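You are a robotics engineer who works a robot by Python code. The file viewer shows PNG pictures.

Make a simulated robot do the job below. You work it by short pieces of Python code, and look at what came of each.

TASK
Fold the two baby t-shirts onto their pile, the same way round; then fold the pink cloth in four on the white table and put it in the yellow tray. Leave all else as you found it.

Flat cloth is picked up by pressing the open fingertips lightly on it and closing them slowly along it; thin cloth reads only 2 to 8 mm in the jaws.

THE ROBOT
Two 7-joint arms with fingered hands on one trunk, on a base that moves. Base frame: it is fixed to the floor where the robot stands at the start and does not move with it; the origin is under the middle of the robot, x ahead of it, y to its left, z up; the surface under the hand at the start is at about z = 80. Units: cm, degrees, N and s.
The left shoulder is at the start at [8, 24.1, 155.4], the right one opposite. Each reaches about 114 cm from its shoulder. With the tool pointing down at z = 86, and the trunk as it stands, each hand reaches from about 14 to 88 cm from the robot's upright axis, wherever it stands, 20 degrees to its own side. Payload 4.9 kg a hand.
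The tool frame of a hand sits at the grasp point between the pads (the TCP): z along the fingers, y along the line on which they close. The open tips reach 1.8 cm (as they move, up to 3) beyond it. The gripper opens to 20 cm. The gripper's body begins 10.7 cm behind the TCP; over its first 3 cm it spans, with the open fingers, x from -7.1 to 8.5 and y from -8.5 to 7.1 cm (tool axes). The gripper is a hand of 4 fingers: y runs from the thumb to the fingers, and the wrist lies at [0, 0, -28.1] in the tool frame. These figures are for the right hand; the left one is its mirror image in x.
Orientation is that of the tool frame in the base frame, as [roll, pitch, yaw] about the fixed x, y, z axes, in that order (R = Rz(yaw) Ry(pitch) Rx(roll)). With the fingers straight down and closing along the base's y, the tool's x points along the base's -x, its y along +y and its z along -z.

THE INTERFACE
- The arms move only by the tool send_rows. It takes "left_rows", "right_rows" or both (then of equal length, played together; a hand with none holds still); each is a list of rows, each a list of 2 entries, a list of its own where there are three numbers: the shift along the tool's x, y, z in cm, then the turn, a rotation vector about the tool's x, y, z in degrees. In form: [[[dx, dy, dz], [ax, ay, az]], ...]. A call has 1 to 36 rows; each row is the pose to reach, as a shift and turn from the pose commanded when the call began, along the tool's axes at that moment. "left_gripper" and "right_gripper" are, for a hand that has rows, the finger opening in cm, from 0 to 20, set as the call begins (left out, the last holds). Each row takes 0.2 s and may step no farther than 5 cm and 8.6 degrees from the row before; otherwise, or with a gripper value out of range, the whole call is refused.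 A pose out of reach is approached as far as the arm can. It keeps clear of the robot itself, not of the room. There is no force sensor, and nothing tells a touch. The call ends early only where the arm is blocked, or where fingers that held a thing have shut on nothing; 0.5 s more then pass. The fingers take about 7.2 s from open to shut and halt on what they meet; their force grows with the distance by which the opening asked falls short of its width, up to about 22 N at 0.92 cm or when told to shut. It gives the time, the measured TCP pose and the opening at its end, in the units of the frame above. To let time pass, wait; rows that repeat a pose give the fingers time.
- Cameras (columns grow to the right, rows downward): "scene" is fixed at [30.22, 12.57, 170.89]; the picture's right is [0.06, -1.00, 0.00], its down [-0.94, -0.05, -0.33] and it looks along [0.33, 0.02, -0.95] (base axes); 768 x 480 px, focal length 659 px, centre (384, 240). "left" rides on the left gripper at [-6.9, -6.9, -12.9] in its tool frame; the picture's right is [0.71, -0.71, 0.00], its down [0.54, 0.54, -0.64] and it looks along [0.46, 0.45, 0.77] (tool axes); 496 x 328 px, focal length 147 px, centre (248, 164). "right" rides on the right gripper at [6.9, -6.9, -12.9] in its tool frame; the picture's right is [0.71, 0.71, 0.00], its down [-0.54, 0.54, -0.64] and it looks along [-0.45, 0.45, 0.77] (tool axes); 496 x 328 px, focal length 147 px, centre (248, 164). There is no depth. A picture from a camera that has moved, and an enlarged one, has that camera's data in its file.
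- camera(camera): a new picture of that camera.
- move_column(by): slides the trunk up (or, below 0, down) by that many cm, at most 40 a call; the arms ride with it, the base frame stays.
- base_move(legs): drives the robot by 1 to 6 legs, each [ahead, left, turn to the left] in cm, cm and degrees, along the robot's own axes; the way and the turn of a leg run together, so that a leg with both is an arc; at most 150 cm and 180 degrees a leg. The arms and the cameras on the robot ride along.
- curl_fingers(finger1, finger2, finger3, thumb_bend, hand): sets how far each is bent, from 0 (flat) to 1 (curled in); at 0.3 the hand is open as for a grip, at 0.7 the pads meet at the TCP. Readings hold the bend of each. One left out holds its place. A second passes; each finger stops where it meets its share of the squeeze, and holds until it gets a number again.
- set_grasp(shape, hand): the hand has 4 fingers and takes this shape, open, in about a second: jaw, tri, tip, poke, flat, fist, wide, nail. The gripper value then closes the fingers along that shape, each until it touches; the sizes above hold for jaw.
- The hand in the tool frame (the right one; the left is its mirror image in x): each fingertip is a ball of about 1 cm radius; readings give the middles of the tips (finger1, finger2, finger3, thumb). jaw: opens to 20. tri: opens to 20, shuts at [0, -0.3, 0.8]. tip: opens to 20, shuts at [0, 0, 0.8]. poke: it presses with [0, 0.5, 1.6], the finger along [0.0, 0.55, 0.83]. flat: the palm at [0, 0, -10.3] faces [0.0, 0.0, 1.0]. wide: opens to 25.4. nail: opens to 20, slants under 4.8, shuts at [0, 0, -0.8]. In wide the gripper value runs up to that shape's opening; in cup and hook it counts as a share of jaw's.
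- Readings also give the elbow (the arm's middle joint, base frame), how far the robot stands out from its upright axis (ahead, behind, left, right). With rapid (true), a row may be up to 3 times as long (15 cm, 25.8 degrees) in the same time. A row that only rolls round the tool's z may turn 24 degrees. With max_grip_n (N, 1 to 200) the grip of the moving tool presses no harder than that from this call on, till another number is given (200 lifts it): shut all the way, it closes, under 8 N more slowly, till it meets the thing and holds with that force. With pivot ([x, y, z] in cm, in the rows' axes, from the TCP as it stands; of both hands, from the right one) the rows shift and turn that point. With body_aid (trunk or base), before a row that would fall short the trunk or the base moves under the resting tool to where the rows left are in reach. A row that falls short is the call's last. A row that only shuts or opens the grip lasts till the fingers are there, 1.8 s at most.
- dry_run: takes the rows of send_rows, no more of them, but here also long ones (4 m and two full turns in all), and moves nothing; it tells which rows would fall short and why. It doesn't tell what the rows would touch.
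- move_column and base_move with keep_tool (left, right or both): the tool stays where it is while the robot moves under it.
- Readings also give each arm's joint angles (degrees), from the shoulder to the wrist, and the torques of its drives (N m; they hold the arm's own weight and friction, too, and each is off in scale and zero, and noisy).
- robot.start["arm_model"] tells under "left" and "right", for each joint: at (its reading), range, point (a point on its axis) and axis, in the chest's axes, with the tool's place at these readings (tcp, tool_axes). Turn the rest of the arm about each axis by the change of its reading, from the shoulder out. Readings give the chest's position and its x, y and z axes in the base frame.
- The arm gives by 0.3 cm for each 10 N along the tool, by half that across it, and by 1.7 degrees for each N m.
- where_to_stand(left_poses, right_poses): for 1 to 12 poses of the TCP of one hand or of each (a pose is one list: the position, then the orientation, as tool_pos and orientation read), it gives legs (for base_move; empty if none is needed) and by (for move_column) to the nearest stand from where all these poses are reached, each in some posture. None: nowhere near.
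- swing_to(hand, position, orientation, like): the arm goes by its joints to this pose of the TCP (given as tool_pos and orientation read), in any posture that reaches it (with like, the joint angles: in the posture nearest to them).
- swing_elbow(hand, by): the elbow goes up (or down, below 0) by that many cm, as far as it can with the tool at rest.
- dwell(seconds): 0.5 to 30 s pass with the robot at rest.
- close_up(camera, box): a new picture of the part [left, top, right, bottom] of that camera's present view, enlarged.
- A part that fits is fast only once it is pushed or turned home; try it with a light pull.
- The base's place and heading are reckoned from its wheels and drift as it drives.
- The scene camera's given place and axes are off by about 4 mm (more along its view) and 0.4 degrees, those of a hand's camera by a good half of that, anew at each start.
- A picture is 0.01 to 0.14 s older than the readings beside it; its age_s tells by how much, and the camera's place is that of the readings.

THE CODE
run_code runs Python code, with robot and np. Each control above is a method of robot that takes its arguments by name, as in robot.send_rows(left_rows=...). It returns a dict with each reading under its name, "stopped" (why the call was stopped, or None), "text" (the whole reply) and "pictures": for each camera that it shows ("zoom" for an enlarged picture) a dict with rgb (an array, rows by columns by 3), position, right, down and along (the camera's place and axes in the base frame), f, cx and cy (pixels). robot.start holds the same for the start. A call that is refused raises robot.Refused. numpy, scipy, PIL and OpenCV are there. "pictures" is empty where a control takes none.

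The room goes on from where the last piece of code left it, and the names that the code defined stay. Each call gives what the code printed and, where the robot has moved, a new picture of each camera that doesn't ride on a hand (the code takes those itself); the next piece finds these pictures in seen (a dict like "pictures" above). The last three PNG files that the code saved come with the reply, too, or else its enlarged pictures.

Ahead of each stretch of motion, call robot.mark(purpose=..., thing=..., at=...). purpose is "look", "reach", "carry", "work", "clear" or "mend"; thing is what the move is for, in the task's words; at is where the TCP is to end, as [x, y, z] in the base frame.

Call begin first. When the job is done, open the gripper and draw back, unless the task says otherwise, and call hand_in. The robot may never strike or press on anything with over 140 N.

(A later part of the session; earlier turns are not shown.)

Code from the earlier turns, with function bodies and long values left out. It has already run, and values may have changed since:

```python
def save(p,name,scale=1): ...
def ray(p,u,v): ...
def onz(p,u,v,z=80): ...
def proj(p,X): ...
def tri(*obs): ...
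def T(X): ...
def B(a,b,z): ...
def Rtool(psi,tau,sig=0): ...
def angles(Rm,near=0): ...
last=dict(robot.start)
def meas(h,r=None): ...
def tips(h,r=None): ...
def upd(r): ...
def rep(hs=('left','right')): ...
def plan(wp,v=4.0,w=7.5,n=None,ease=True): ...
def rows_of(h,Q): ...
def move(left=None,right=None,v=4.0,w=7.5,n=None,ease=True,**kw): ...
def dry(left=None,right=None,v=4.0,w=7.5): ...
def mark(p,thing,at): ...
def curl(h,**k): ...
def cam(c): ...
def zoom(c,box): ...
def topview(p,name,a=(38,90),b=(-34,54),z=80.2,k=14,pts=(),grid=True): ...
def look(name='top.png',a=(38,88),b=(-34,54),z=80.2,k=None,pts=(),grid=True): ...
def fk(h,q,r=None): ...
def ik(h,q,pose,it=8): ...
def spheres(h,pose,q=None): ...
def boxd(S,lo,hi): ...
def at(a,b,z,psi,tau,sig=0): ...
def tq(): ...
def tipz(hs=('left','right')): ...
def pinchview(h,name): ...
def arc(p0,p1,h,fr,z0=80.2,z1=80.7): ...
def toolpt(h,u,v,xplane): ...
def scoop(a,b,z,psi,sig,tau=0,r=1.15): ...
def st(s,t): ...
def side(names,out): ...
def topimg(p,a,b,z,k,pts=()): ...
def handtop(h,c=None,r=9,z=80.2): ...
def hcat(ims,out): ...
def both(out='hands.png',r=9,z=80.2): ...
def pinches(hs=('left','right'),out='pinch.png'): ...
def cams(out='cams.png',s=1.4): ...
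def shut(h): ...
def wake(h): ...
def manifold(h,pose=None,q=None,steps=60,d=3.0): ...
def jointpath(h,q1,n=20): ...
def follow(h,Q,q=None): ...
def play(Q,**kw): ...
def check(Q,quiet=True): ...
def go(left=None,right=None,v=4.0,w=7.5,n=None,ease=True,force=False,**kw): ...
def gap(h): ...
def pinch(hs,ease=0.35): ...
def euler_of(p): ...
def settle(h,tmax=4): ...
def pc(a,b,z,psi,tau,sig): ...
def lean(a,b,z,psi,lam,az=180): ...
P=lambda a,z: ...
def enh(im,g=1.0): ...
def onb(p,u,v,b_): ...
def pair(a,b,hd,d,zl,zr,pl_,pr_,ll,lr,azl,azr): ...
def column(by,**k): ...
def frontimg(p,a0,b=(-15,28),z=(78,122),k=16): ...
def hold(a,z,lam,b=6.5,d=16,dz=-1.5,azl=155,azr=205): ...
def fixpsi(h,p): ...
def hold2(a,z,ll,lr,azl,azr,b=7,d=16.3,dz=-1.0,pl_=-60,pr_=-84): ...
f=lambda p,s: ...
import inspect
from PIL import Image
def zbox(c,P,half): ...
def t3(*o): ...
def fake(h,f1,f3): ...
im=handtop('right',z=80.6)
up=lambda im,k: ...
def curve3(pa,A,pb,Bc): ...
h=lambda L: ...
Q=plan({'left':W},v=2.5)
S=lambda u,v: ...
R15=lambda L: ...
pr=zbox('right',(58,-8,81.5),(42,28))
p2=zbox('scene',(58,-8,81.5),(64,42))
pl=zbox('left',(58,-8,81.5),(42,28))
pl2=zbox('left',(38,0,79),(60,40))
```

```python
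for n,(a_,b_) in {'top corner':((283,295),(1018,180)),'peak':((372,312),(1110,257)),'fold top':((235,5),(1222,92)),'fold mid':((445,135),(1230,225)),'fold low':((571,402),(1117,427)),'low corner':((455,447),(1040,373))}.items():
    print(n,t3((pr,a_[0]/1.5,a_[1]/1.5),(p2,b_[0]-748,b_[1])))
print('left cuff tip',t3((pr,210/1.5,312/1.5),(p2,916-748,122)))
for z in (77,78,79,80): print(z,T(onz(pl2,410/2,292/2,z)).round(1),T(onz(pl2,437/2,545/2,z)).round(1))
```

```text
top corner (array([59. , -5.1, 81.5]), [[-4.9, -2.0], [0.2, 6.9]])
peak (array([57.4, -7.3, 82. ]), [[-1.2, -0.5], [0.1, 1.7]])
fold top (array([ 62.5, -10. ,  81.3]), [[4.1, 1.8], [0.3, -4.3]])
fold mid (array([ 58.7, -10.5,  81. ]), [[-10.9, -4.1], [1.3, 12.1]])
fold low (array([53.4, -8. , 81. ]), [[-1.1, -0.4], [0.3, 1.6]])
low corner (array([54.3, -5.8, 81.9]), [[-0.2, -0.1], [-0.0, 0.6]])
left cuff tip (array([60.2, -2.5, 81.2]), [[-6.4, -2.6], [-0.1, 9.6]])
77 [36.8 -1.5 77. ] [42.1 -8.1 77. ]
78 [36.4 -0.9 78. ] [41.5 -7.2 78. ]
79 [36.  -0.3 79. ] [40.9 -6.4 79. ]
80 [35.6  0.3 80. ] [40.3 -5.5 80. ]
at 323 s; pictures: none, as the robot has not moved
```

```python
WL=[lean(43,9,93,-60,16,150),lean(51,4,92,-30,14,110),lean(56,-4,88,-5,12,90),lean(57,-6.6,84.2,0,12,90)]
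WR=[lean(50,-18,93,125,34,225),lean(41,-18,92,75,33,205),lean(35,-12,86,25,38,188),scoop(34,-5,78.5,0,-42)]
Q=plan({'left':WL,'right':WR},v=3,w=8); check(Q,quiet=False); dry(Q)
```

```text
23 rows OK {'l shelf': (4.1, 21), 'l wall': (21.4, 0), 'l table': (7.7, 22), 'l ik': (-0.0, 22), 'l lim': (14.9, 10), 'r shelf': (9.5, 0), 'r wall': (35.3, 0), 'r table': (5.3, 20), 'r ik': (-0.0, 22), 'r lim': (1.4, 0), 'arms': (6.0, 12)} {'left': [-14.0, 17.0, -24.0, 78.0, 17.0, -88.0, 32.0], 'right': [67.0, -63.0, -17.0, 107.0, 45.0, -27.0, -94.0]}
Traceback (most recent call last):
  File "code148", line 3, in <module>
    Q=plan({'left':WL,'right':WR},v=3,w=8); check(Q,quiet=False); dry(Q)
                                                                  ~~~^^^
  File "code5", line 67, in dry
    Q=plan(wp,v,w); r=robot.dry_run(**{h+'_rows':rows_of(h,Q[h][:36]) for h in Q}); print(len(next(iter(Q.values()))),'rows:',r['text'][:600]); return Q
  File "code5", line 35, in plan
    hs=list(wp); P={h:np.array([cur[h]]+[np.r_[p,np.zeros(6-len(p))] for p in wp[h]],float) for h in hs}
                                         ~~~~~^^^^^^^^^^^^^^^^^^^^^^
ValueError: unknown special directive
at 323 s; pictures: none, as the robot has not moved
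```

```python
WR=[lean(50,-18,93,125,34,225),lean(41,-18,92,75,33,210),lean(35,-12,86,32,38,200),scoop(34.3,-6,79,15,-42)]
Q=dry({'left':WL,'right':WR},3,8); check(Q,quiet=False)
```

```text
Traceback (most recent call last):
  File "code149", line 2, in <module>
    Q=dry({'left':WL,'right':WR},3,8); check(Q,quiet=False)
  File "code5", line 67, in dry
    Q=plan(wp,v,w); r=robot.dry_run(**{h+'_rows':rows_of(h,Q[h][:36]) for h in Q}); print(len(next(iter(Q.values()))),'rows:',r['text'][:600]); return Q
  File "code5", line 35, in plan
    hs=list(wp); P={h:np.array([cur[h]]+[np.r_[p,np.zeros(6-len(p))] for p in wp[h]],float) for h in hs}
                                         ~~~~~^^^^^^^^^^^^^^^^^^^^^^
ValueError: unknown special directive
at 323 s; pictures: none, as the robot has not moved
```

```python
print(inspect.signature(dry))
Q=dry(left=WL,right=WR,v=3,w=8); check(Q,quiet=False)
```

```text
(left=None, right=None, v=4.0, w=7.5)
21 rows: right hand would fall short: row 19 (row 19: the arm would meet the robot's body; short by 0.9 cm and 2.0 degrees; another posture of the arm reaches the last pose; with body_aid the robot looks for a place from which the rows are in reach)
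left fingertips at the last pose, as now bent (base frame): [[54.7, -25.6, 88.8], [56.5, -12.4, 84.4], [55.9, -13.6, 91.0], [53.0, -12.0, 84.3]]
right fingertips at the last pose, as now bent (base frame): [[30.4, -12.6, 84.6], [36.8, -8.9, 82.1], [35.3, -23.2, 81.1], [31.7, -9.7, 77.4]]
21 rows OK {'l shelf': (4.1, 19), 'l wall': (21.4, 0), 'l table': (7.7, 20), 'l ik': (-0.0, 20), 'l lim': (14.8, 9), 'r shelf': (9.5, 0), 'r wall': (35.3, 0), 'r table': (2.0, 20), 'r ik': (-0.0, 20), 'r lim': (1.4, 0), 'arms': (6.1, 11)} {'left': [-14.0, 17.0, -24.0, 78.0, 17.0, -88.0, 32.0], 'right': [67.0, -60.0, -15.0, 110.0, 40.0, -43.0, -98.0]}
at 323 s; pictures: scene
```

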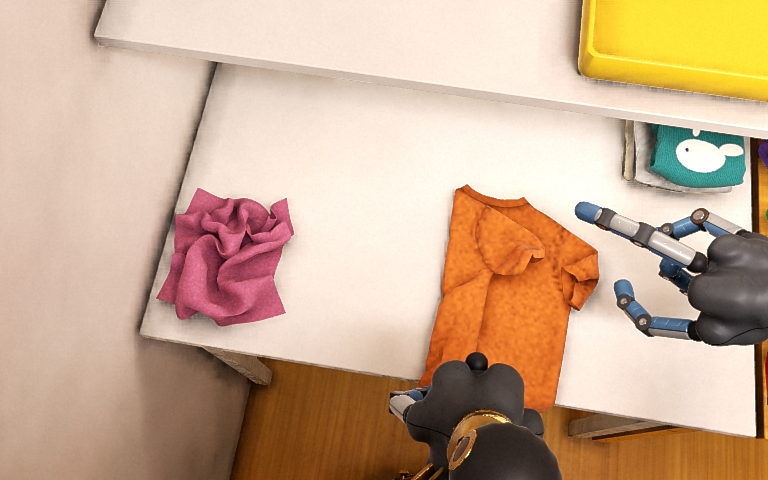

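```python
mark('reach','orange baby t-shirt, right cuff',[57,-6.6,81.7])
curl('right',finger1=0,finger3=1,finger2=0.52,thumb_bend=0.69); curl('left',finger2=0.57,thumb_bend=0.57)
WR=[lean(55,-16,91,140,38,240),lean(52,-18,90,115,38,255),lean(50.5,-18,88,98,40,268),lean(50.5,-16.5,86,94,42,272)]
go(left=WL,right=WR,v=3,w=7)
rep(); print(tips('left').round(1))
im=handtop('left',z=81.3); pr=zbox('right',(55,-7,81.5),(90,60))
hcat([im,up(enh(pr['rgb']),1.5)],'d1.png')
```

```text
17 rows BAD {'r lim': (0.5, 0), 'arms': (-1.3, 15)} {'left': [-14.0, 17.0, -25.0, 78.0, 17.0, -87.0, 32.0], 'right': [37.0, -4.0, -13.0, 95.0, 40.0, -104.0, -106.0]}
Traceback (most recent call last):
  File "code151", line 4, in <module>
    go(left=WL,right=WR,v=3,w=7)
    ~~^^^^^^^^^^^^^^^^^^^^^^^^^^
  File "code40", line 39, in go
    if not check(Q) and not force: raise RuntimeError('check failed')
                                   ^^^^^^^^^^^^^^^^^^^^^^^^^^^^^^^^^^
RuntimeError: check failed
at 326 s; pictures: scene
```

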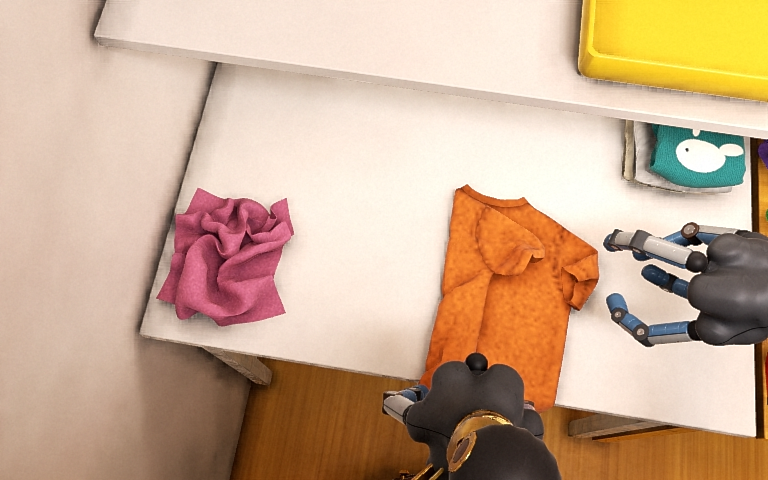

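```python
WR=[lean(53,-15,91,140,38,240),lean(48.5,-16,90,115,38,255),lean(46.5,-15.5,88,98,40,266),lean(46.5,-14,85,94,42,270)]
sv=[list(x) for x in last['right_fingertips']]; fake('right',0,1); last['right_fingertips'][1]=[0,5.6,0.6]; last['right_fingertips'][3]=[0,-1.1,0.8]
Q=plan({'left':WL,'right':WR},v=3,w=7); ok=check(Q,quiet=False); last['right_fingertips']=sv
if ok:
    play(Q); rep(); print(tips('left').round(1))
    im=handtop('left',z=81.3); pr=zbox('right',(55,-7,81.5),(90,60))
    hcat([im,up(enh(pr['rgb']),1.5)],'d1.png')
```

```text
17 rows OK {'l shelf': (4.1, 16), 'l wall': (21.3, 0), 'l table': (7.7, 16), 'l ik': (-0.0, 16), 'l lim': (14.7, 8), 'r shelf': (9.5, 0), 'r wall': (36.1, 0), 'r table': (2.4, 1), 'r ik': (-0.0, 16), 'r lim': (0.5, 0), 'arms': (2.0, 11)} {'left': [-14.0, 17.0, -25.0, 78.0, 17.0, -87.0, 32.0], 'right': [39.0, -10.0, -15.0, 100.0, 38.0, -102.0, -109.0]}
left pose [56.97 -6.53 84.84 -0.4  12.1  -0.  ] err [-0.03 -0.09 -0.14] w 13.25 bend [0.07, 0.56, 1.0, 0.56]
   wrist [ 57.01  -0.64 112.32] elbow [ 21.11  20.74 113.5 ] q [-14.6, 16.0, -23.0, 79.4, 16.5, -87.7, 31.3]
right pose [ 46.49 -14.57  85.53  95.25   3.36 -41.95] err [-0.01 -0.03 -0.06] w 12.6 bend [0.03, 0.52, 1.0, 0.71]
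   wrist [ 46.56 -33.39 106.39] elbow [  6.71 -21.53 110.7 ] q [26.2, -10.4, -3.8, 100.3, 40.1, -101.1, -106.6]
t 330.2 stopped None
[[ 56.9 -19.9  88.7]
 [ 61.4  -6.8  84.1]
 [ 57.   -7.9  91. ]
 [ 52.4  -6.7  84. ]]
at 330 s; pictures: scene, d1.png
```

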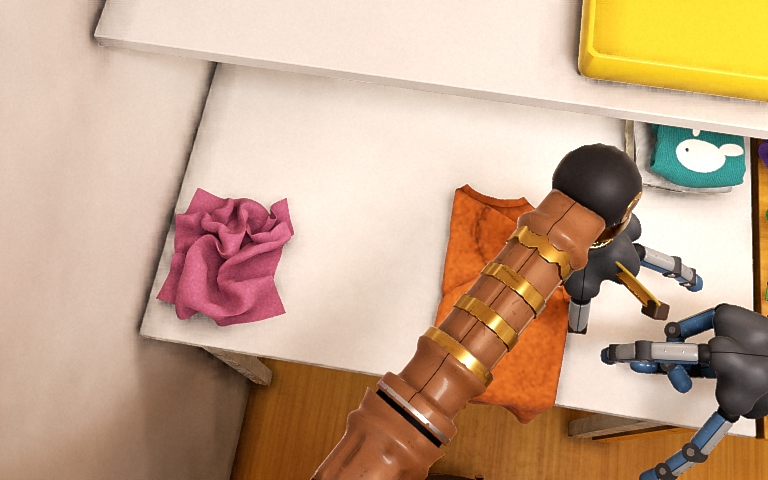

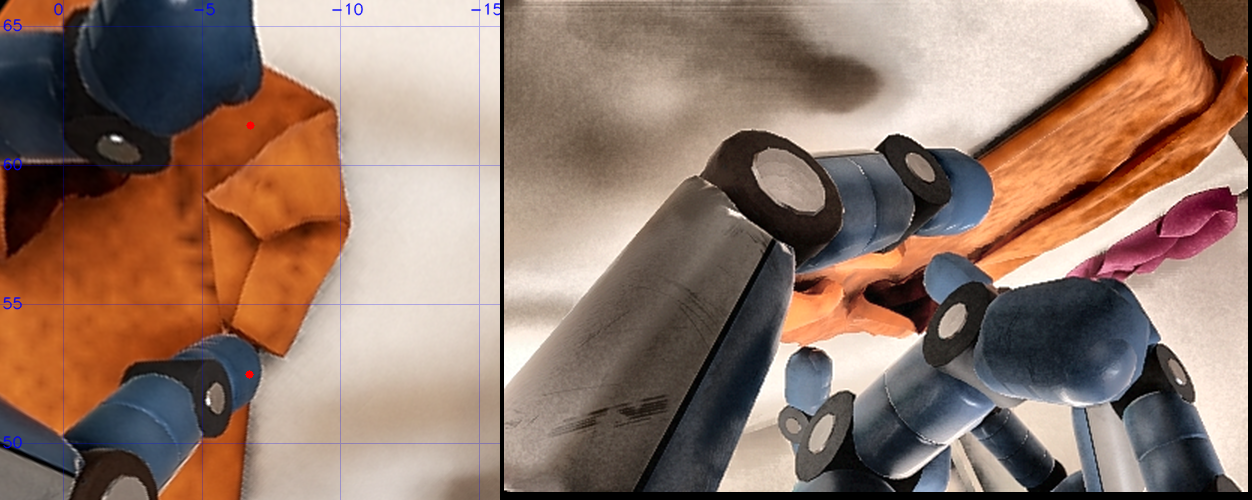

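```python
go(left=[lean(56.9,-6.7,81.8,0,12,90)],v=1.2); tipz(['left'])
mark('work','orange baby t-shirt, right cuff',[56.9,-6.7,81.8])
curl('left',finger2=0.72,thumb_bend=0.72); settle('left')
im=handtop('left',z=81.3); pr=zbox('right',(55,-7,81.5),(90,60))
hcat([im,up(enh(pr['rgb']),1.5)],'d1.png')
```

```text
5 rows OK {'arms': (2.1, 4)} 
   left tip bottoms [80.71 80.66] dz -0.12 dang [-0.4  0.1 -0. ] gap 7.0 [0.07, 0.56, 1.0, 0.56]
left gap 0.22 [0.07, 0.67, 1.0, 0.71] [[-0.04, 1.6, 0.94], [0.02, -0.55, 0.4]]
at 334 s; pictures: scene, d1.png
```

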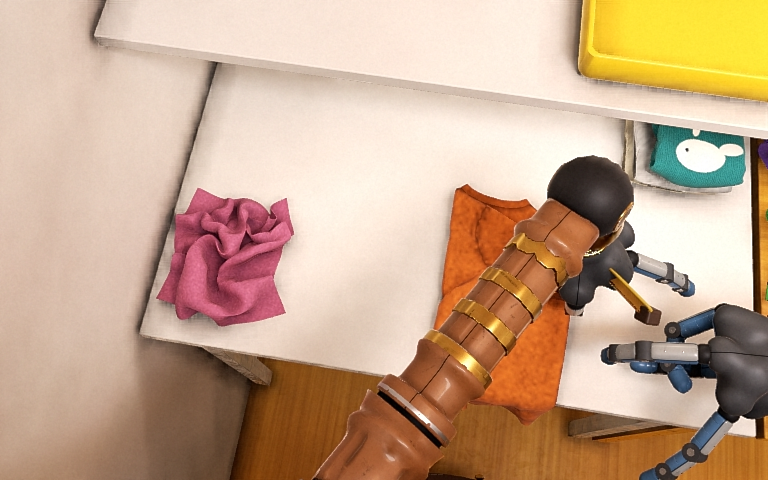

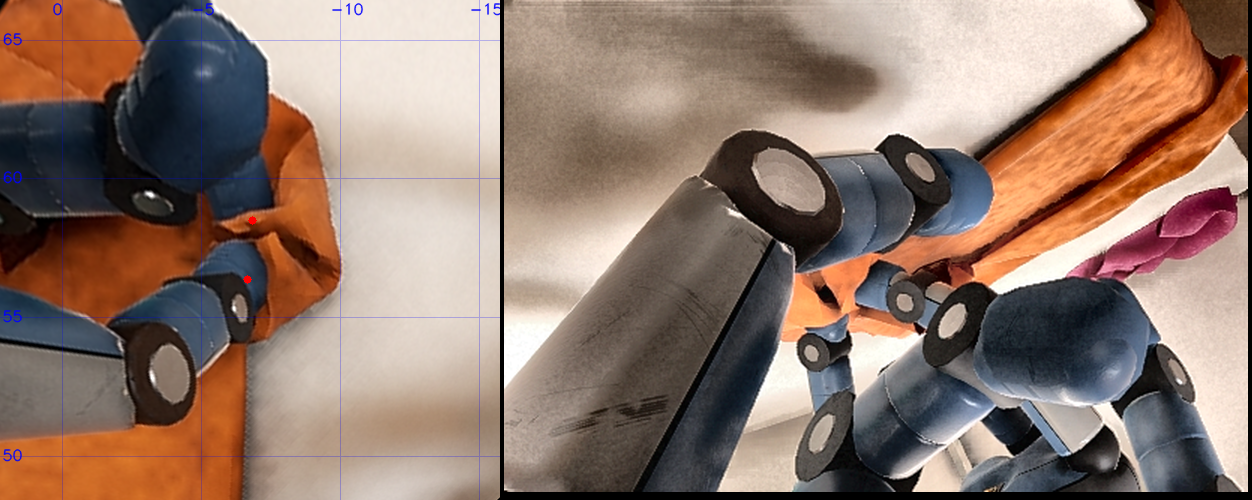

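```python
mark('work','orange baby t-shirt, raise right sleeve',[60,-4,90])
go(left=[lean(57.6,-7,85.5,0,18,95),lean(59,-5.5,88.5,2,30,100),lean(60,-4,90,4,40,104)],v=1.8,w=6)
print(gap('left'))
pr=zbox('right',(50,-5,82),(105,70)); p2=zbox('scene',(50,-4,82),(150,110))
hcat([up(enh(pr['rgb']),2),up(p2['rgb'],1.3)],'d1.png')
```

```text
8 rows OK {'arms': (2.5, 0)} 
0.06198933071924673
at 336 s; pictures: scene, d1.png
```

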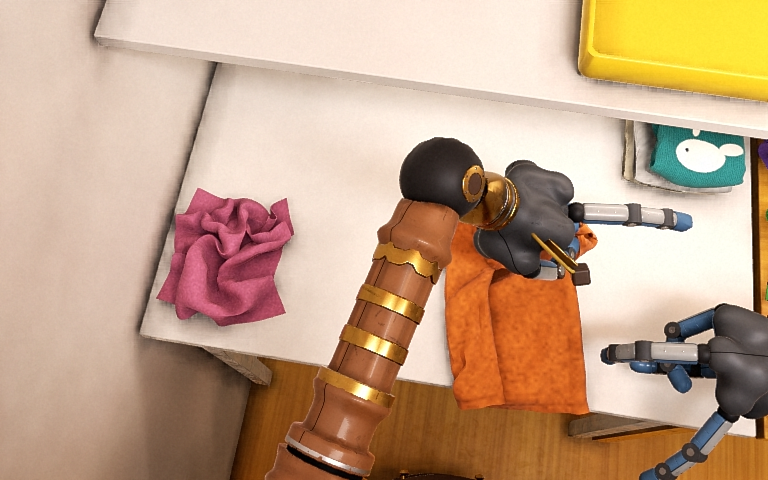

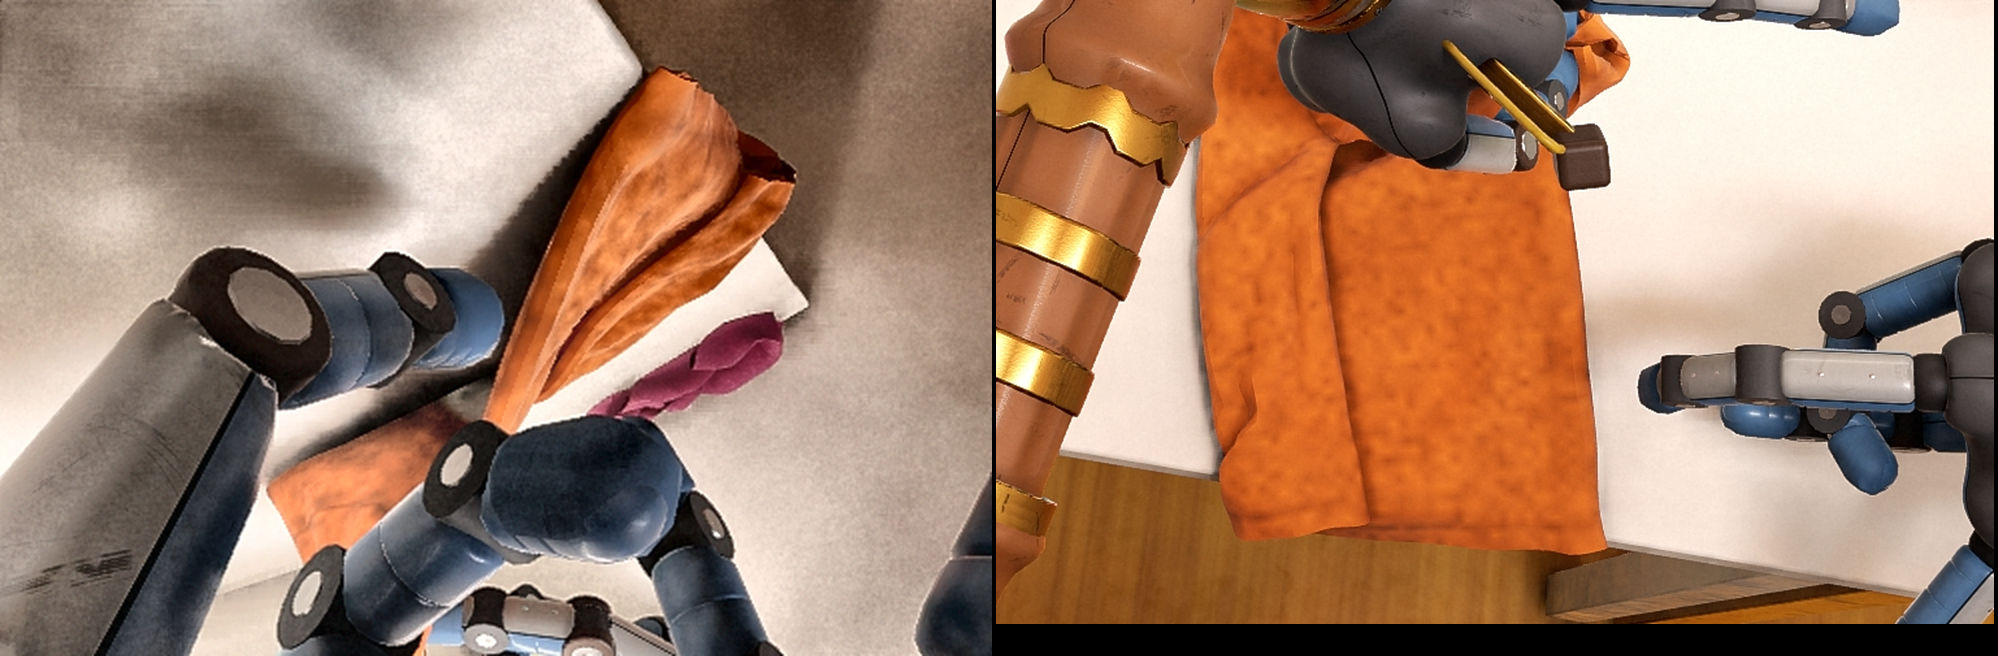

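```python
S=lambda u,v:((u-996)/1.3,v/1.3)
curve3(p2,[S(1604,545),S(1598,480),S(1594,420),S(1588,350),S(1580,280),S(1570,210)],pr,h([(655,68),(620,110),(590,160),(560,220),(530,290),(503,355),(485,420),(465,480)]))
p=look('d2.png',a=(34,76),b=(-20,22))
```

```text
(467.6923076923077, 419.2307692307692) [ 40.2 -10.2  80.3] 1.4
(463.07692307692304, 369.2307692307692) [43.  -9.6 81. ] 0.1
(460.0, 323.07692307692304) [45.6 -8.9 82.1] 0.6
(455.38461538461536, 269.2307692307692) [48.5 -8.  83.6] 0.6
(449.2307692307692, 215.3846153846154) [51.3 -7.  85.3] 0.5
(441.53846153846155, 161.53846153846152) [54.  -5.9 86.6] 10.1
at 336 s; pictures: d2.png
```

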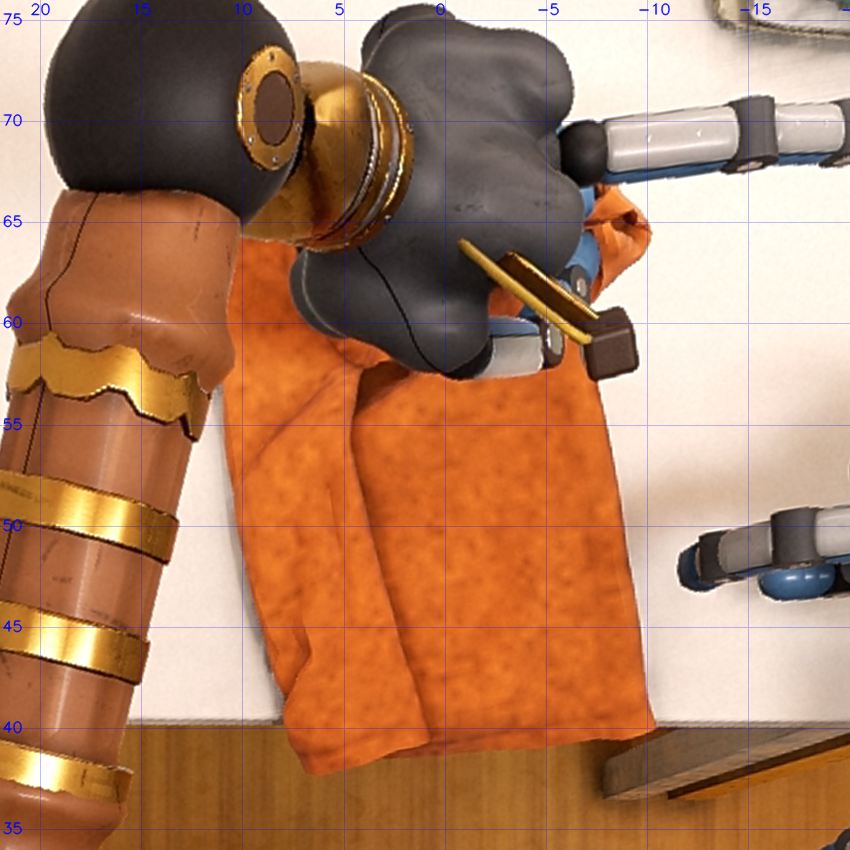

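```python
mark('reach','orange baby t-shirt, right hem corner',[41.8,-7.6,83])
go(right=[scoop(48,-11,81.9,98,-44),scoop(48,-6.9,81.8,100,-46),scoop(45,-7.3,82.2,99,-48),scoop(42.0,-8.2,82.5,97,-50)],v=1.5)
print(tips('right').round(1))
pr=zbox('right',(42,-8,82),(105,70)); p2=zbox('scene',(46,-6,82),(130,95))
hcat([up(enh(pr['rgb']),2),up(p2['rgb'],1.3)],'d1.png')
```

```text
13 rows OK {'r table': (1.8, 7)} 
[[ 28.1 -10.6  84.5]
 [ 41.4  -3.9  87.5]
 [ 40.  -12.7  87.5]
 [ 41.9  -8.3  82.8]]
at 339 s; pictures: scene, d1.png
```

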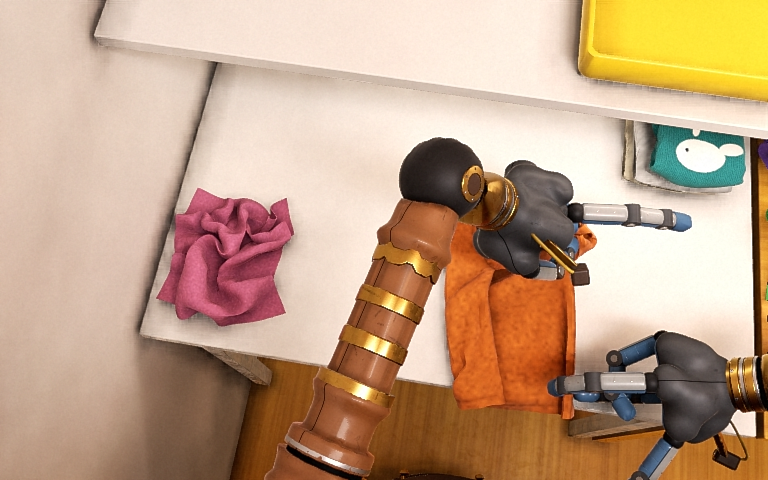

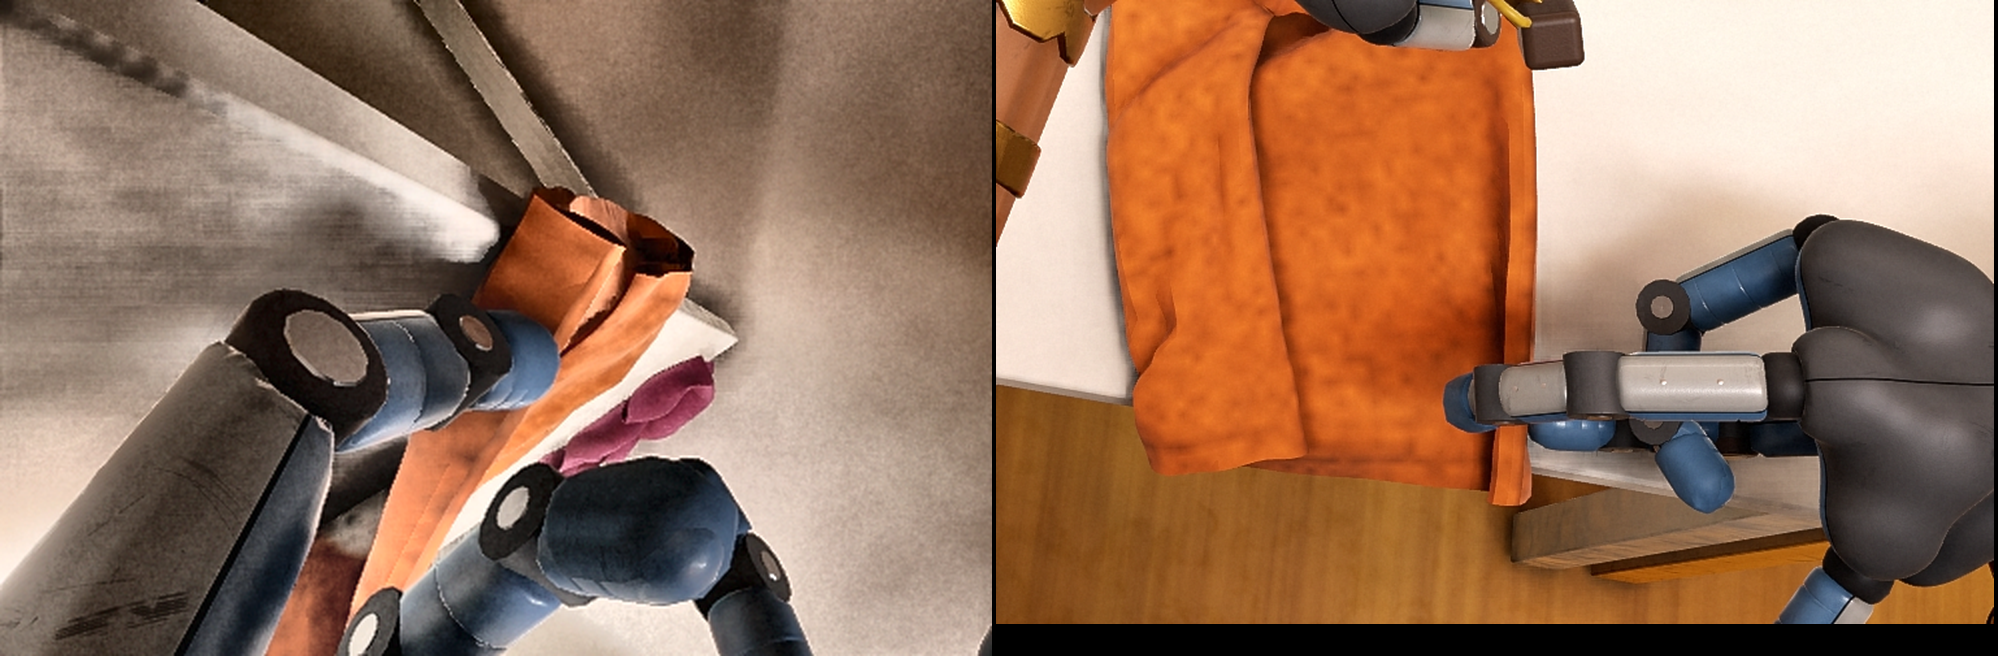

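```python
print('corner',t3((pr,625/2,245/2),(p2,*S(1492,503))), t3((pr,625/2,245/2),(p2,*S(1526,503))))
print('base',t3((pr,535/2,192/2),(p2,*S(1530,490))))
pr2=zbox('right',(40.5,-6.5,82.5),(42,28)); p3=zbox('scene',(41,-6.5,82),(64,42))
hcat([up(enh(pr2['rgb']),2),up(enh(p3['rgb']),1.3)],'d1.png')
```

```text
corner (array([38.6, -6.5, 81.8]), [[0.7, -0.7], [0.1, -0.7]]) (array([38.6, -7.7, 82.2]), [[-1.7, 1.6], [-0.3, 2.2]])
base (array([39.4, -8.4, 80.1]), [[-0.8, 0.8], [-0.2, 1.1]])
at 339 s; pictures: d1.png
```

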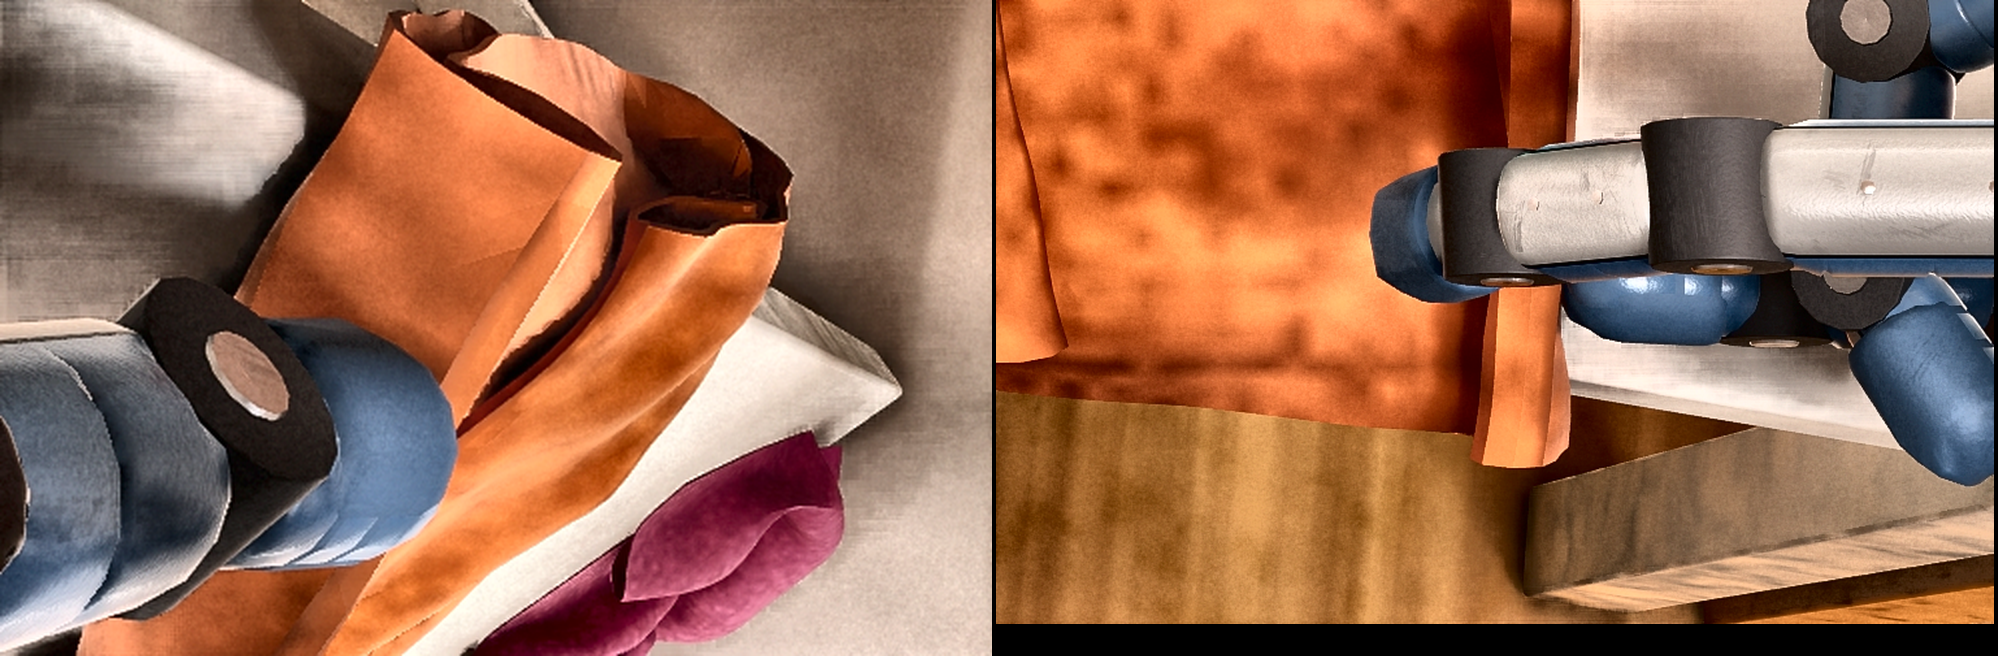

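```python
curve3(p3,[S(1476,455),S(1482,380),S(1490,295),S(1508,140),S(1512,20)],pr2,h([(620,160),(580,230),(540,290),(480,385),(420,500),(380,570),(335,650)]))
print('base'); curve3(p3,[S(1570,430),S(1563,330),S(1575,130),S(1580,20)],pr2,h([(395,30),(340,140),(280,220),(240,300),(160,470),(80,630)]))
```

```text
(369.2307692307692, 350.0) [38.6 -6.4 81.8] 0.9
(373.8461538461538, 292.3076923076923) [39.9 -6.3 82.3] 0.4
(380.0, 226.9230769230769) [41.3 -6.2 82.8] 0.6
(393.8461538461538, 107.6923076923077) [43.9 -6.  83.9] 0.8
(396.9230769230769, 15.384615384615383) [45.2 -5.6 84.1] 93.8
base
(441.53846153846155, 330.7692307692308) [39.5 -8.4 80.2] 0.5
(436.15384615384613, 253.84615384615384) [41.2 -8.  80.6] 0.5
(445.38461538461536, 100.0) [44.5 -7.7 81.9] 0.7
(449.2307692307692, 15.384615384615383) [46.2 -7.4 82.5] 29.5
at 339 s; pictures: none, as the robot has not moved
```

```python
mark('reach','orange baby t-shirt, right hem corner',[41,-7.3,81.9])
curl('right',finger2=0.58)
go(right=[lean(41.5,-7.5,82.8,96,25,270),lean(41,-7.3,81.9,94,4,180)],v=1.5,w=7)
mark('work','orange baby t-shirt, right hem corner',[41,-7.3,81.9])
pr0=zbox('right',(41,-6.5,82),(60,40))
curl('right',finger2=0.72,thumb_bend=0.72); settle('right'); print(tips('right').round(1))
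pr=zbox('right',(41,-6.5,82),(60,40))
hcat([up(enh(pr0['rgb']),2),up(enh(pr['rgb']),2)],'d1.png')
```

```text
10 rows OK {'r table': (2.3, 0)} 
right gap 0.85 [0.03, 0.63, 1.0, 0.73] [[-0.01, 2.54, 1.08], [0.01, -0.24, 0.46]]
[[26.9 -8.3 82.7]
 [40.8 -4.8 81.6]
 [38.1 -7.5 88.2]
 [40.9 -7.5 82.2]]
at 344 s; pictures: scene, d1.png
```

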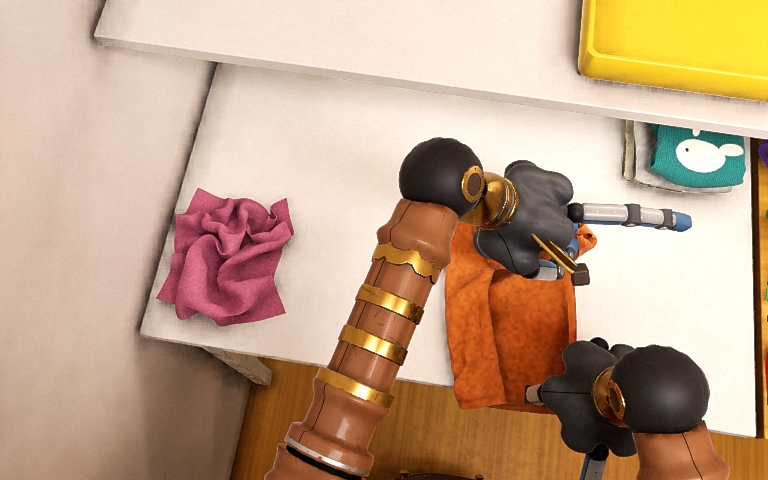

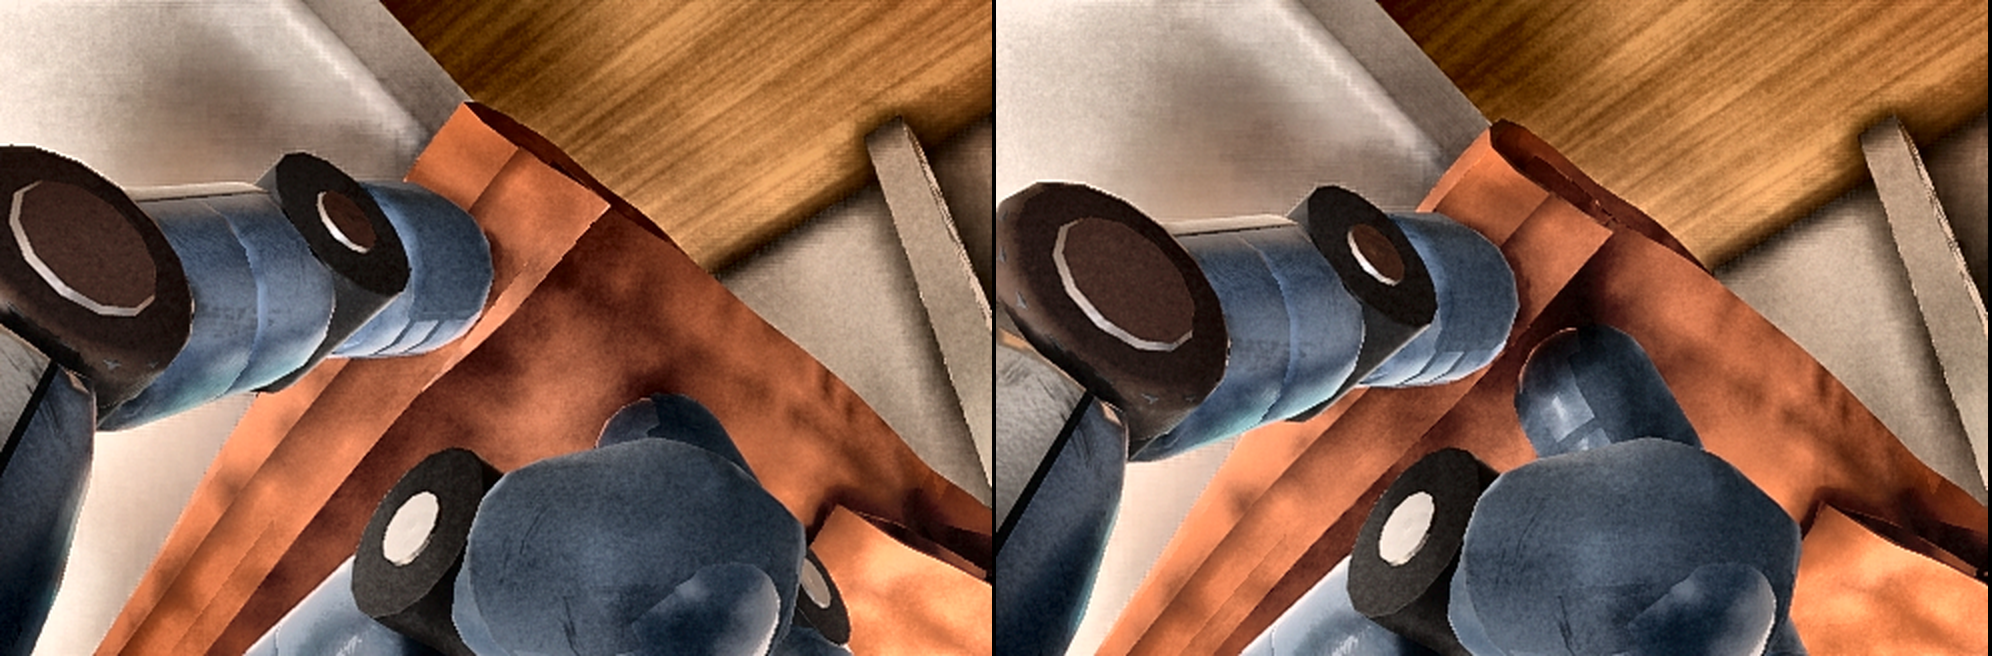

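```python
curl('right',thumb_bend=0.6,finger2=0.62)
pr0=zbox('right',(41,-6.5,82),(60,40))
curl('right',finger2=0.69); print(tips('right').round(1))
pr=zbox('right',(41,-6.5,82),(60,40))
hcat([up(enh(pr0['rgb']),2),up(enh(pr['rgb']),2)],'d1.png')
```

```text
[[ 26.9  -8.3  82.7]
 [ 40.9  -6.   81.8]
 [ 38.1  -7.5  88.2]
 [ 41.1 -10.8  81.9]]
at 347 s; pictures: scene, d1.png
```

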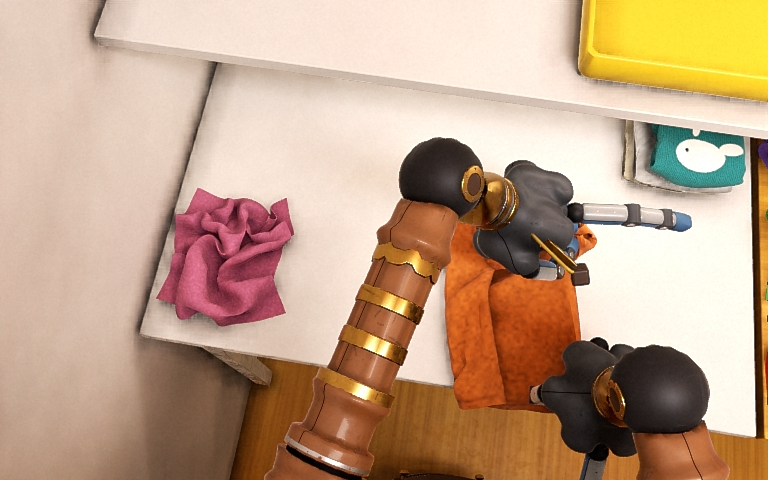

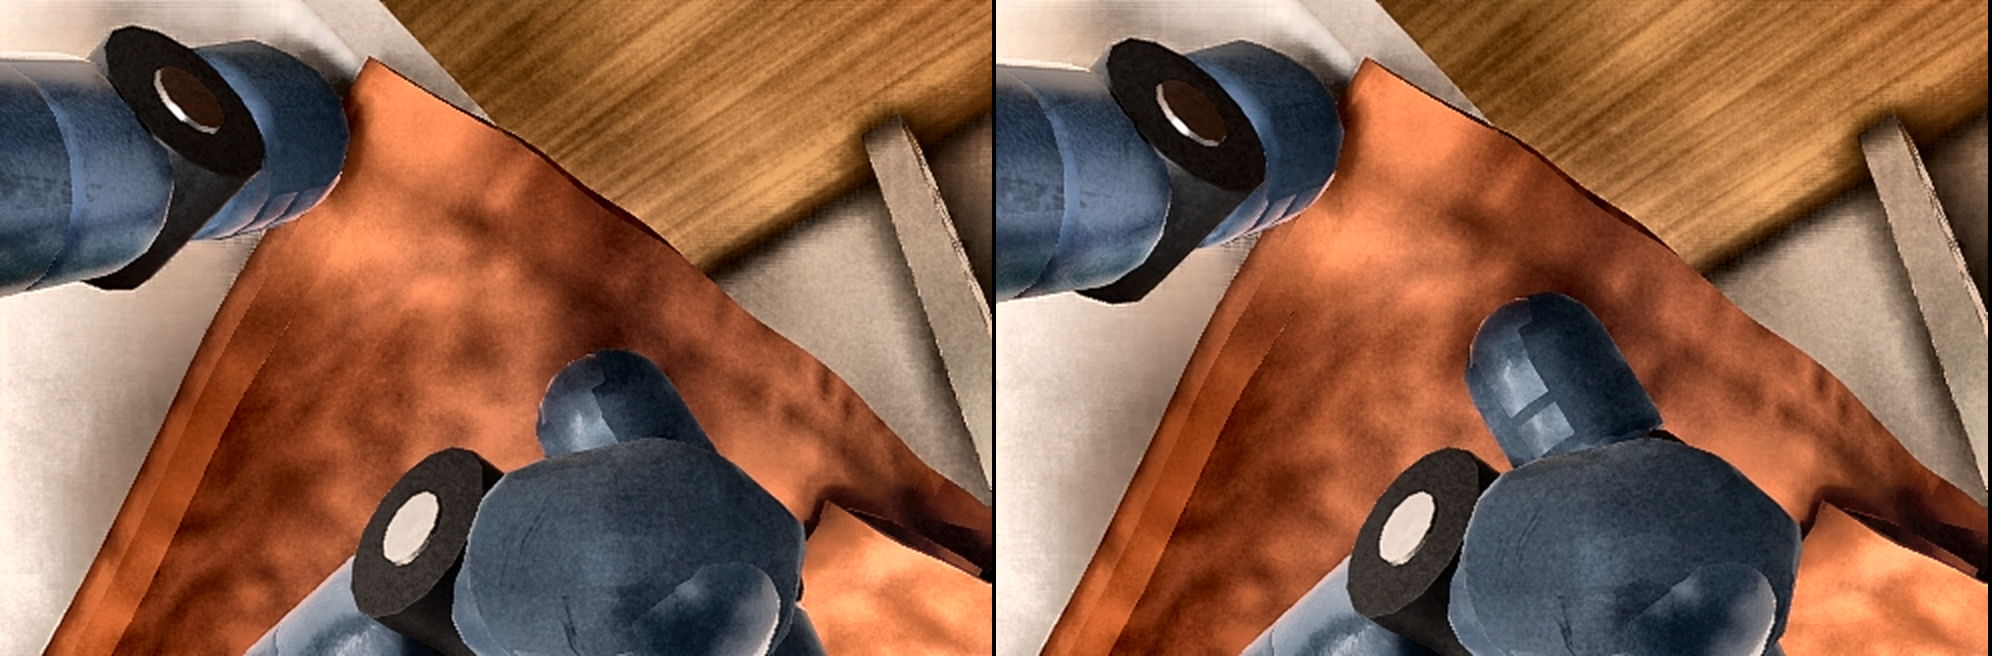

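```python
mark('mend','orange baby t-shirt, right side edge near the hem',[44.8,-8,82.5])
go(right=[scoop(42.5,-6.6,82.6,96,-8)*1,lean(44.8,-8.0,82.5,98,20,278)],v=1.2); print(tips('right').round(1))
pr0=zbox('right',(44,-8,82),(66,44)); p2=zbox('scene',(46,-6,82),(100,66))
hcat([up(enh(pr0['rgb']),2),p2['rgb']],'d1.png')
```

```text
8 rows OK {} 
[[ 31.  -10.6  84.1]
 [ 44.7  -6.9  82.8]
 [ 42.7 -10.6  88.5]
 [ 45.1 -11.3  81.2]]
at 349 s; pictures: scene, d1.png
```

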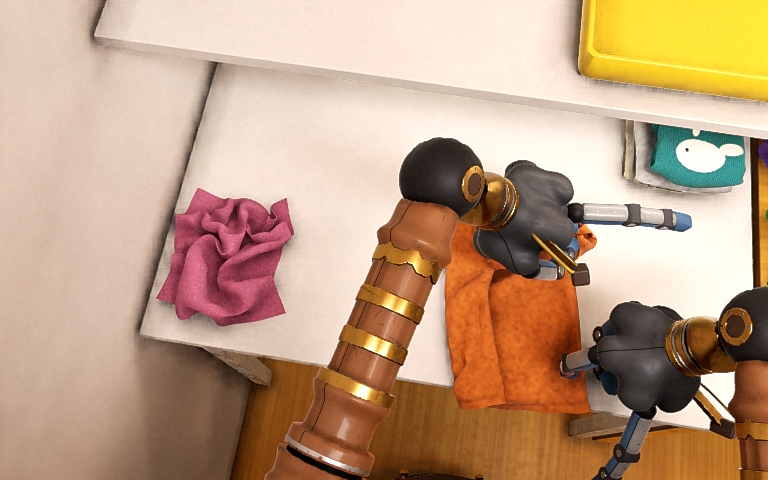

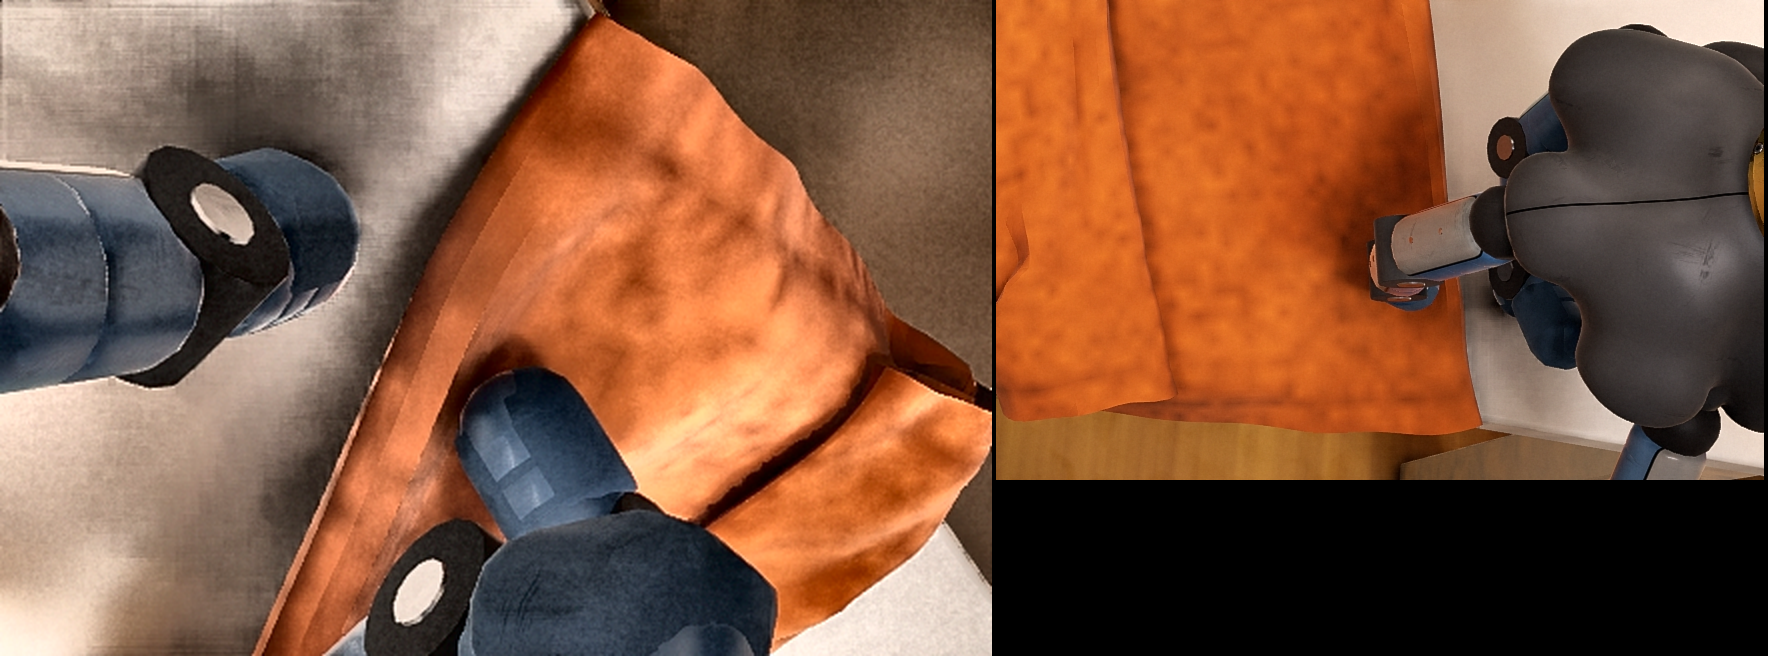

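```python
mark('work','orange baby t-shirt, right side edge near the hem',[44.8,-8,82.5])
curl('right',thumb_bend=0.72,finger2=0.72); settle('right'); print(tips('right').round(1))
pr0=zbox('right',(44,-8,82),(66,44)); p2=zbox('scene',(46,-6,82),(100,66))
hcat([up(enh(pr0['rgb']),2),p2['rgb']],'d1.png')
```

```text
right gap -0.59 [0.03, 0.71, 1.0, 0.72] [[0.01, 0.77, 0.69], [-0.02, -0.64, 0.65]]
[[ 31.  -10.5  84.2]
 [ 44.6  -7.3  82.8]
 [ 42.7 -10.5  88.5]
 [ 44.9  -8.6  82.4]]
at 350 s; pictures: scene, d1.png
```

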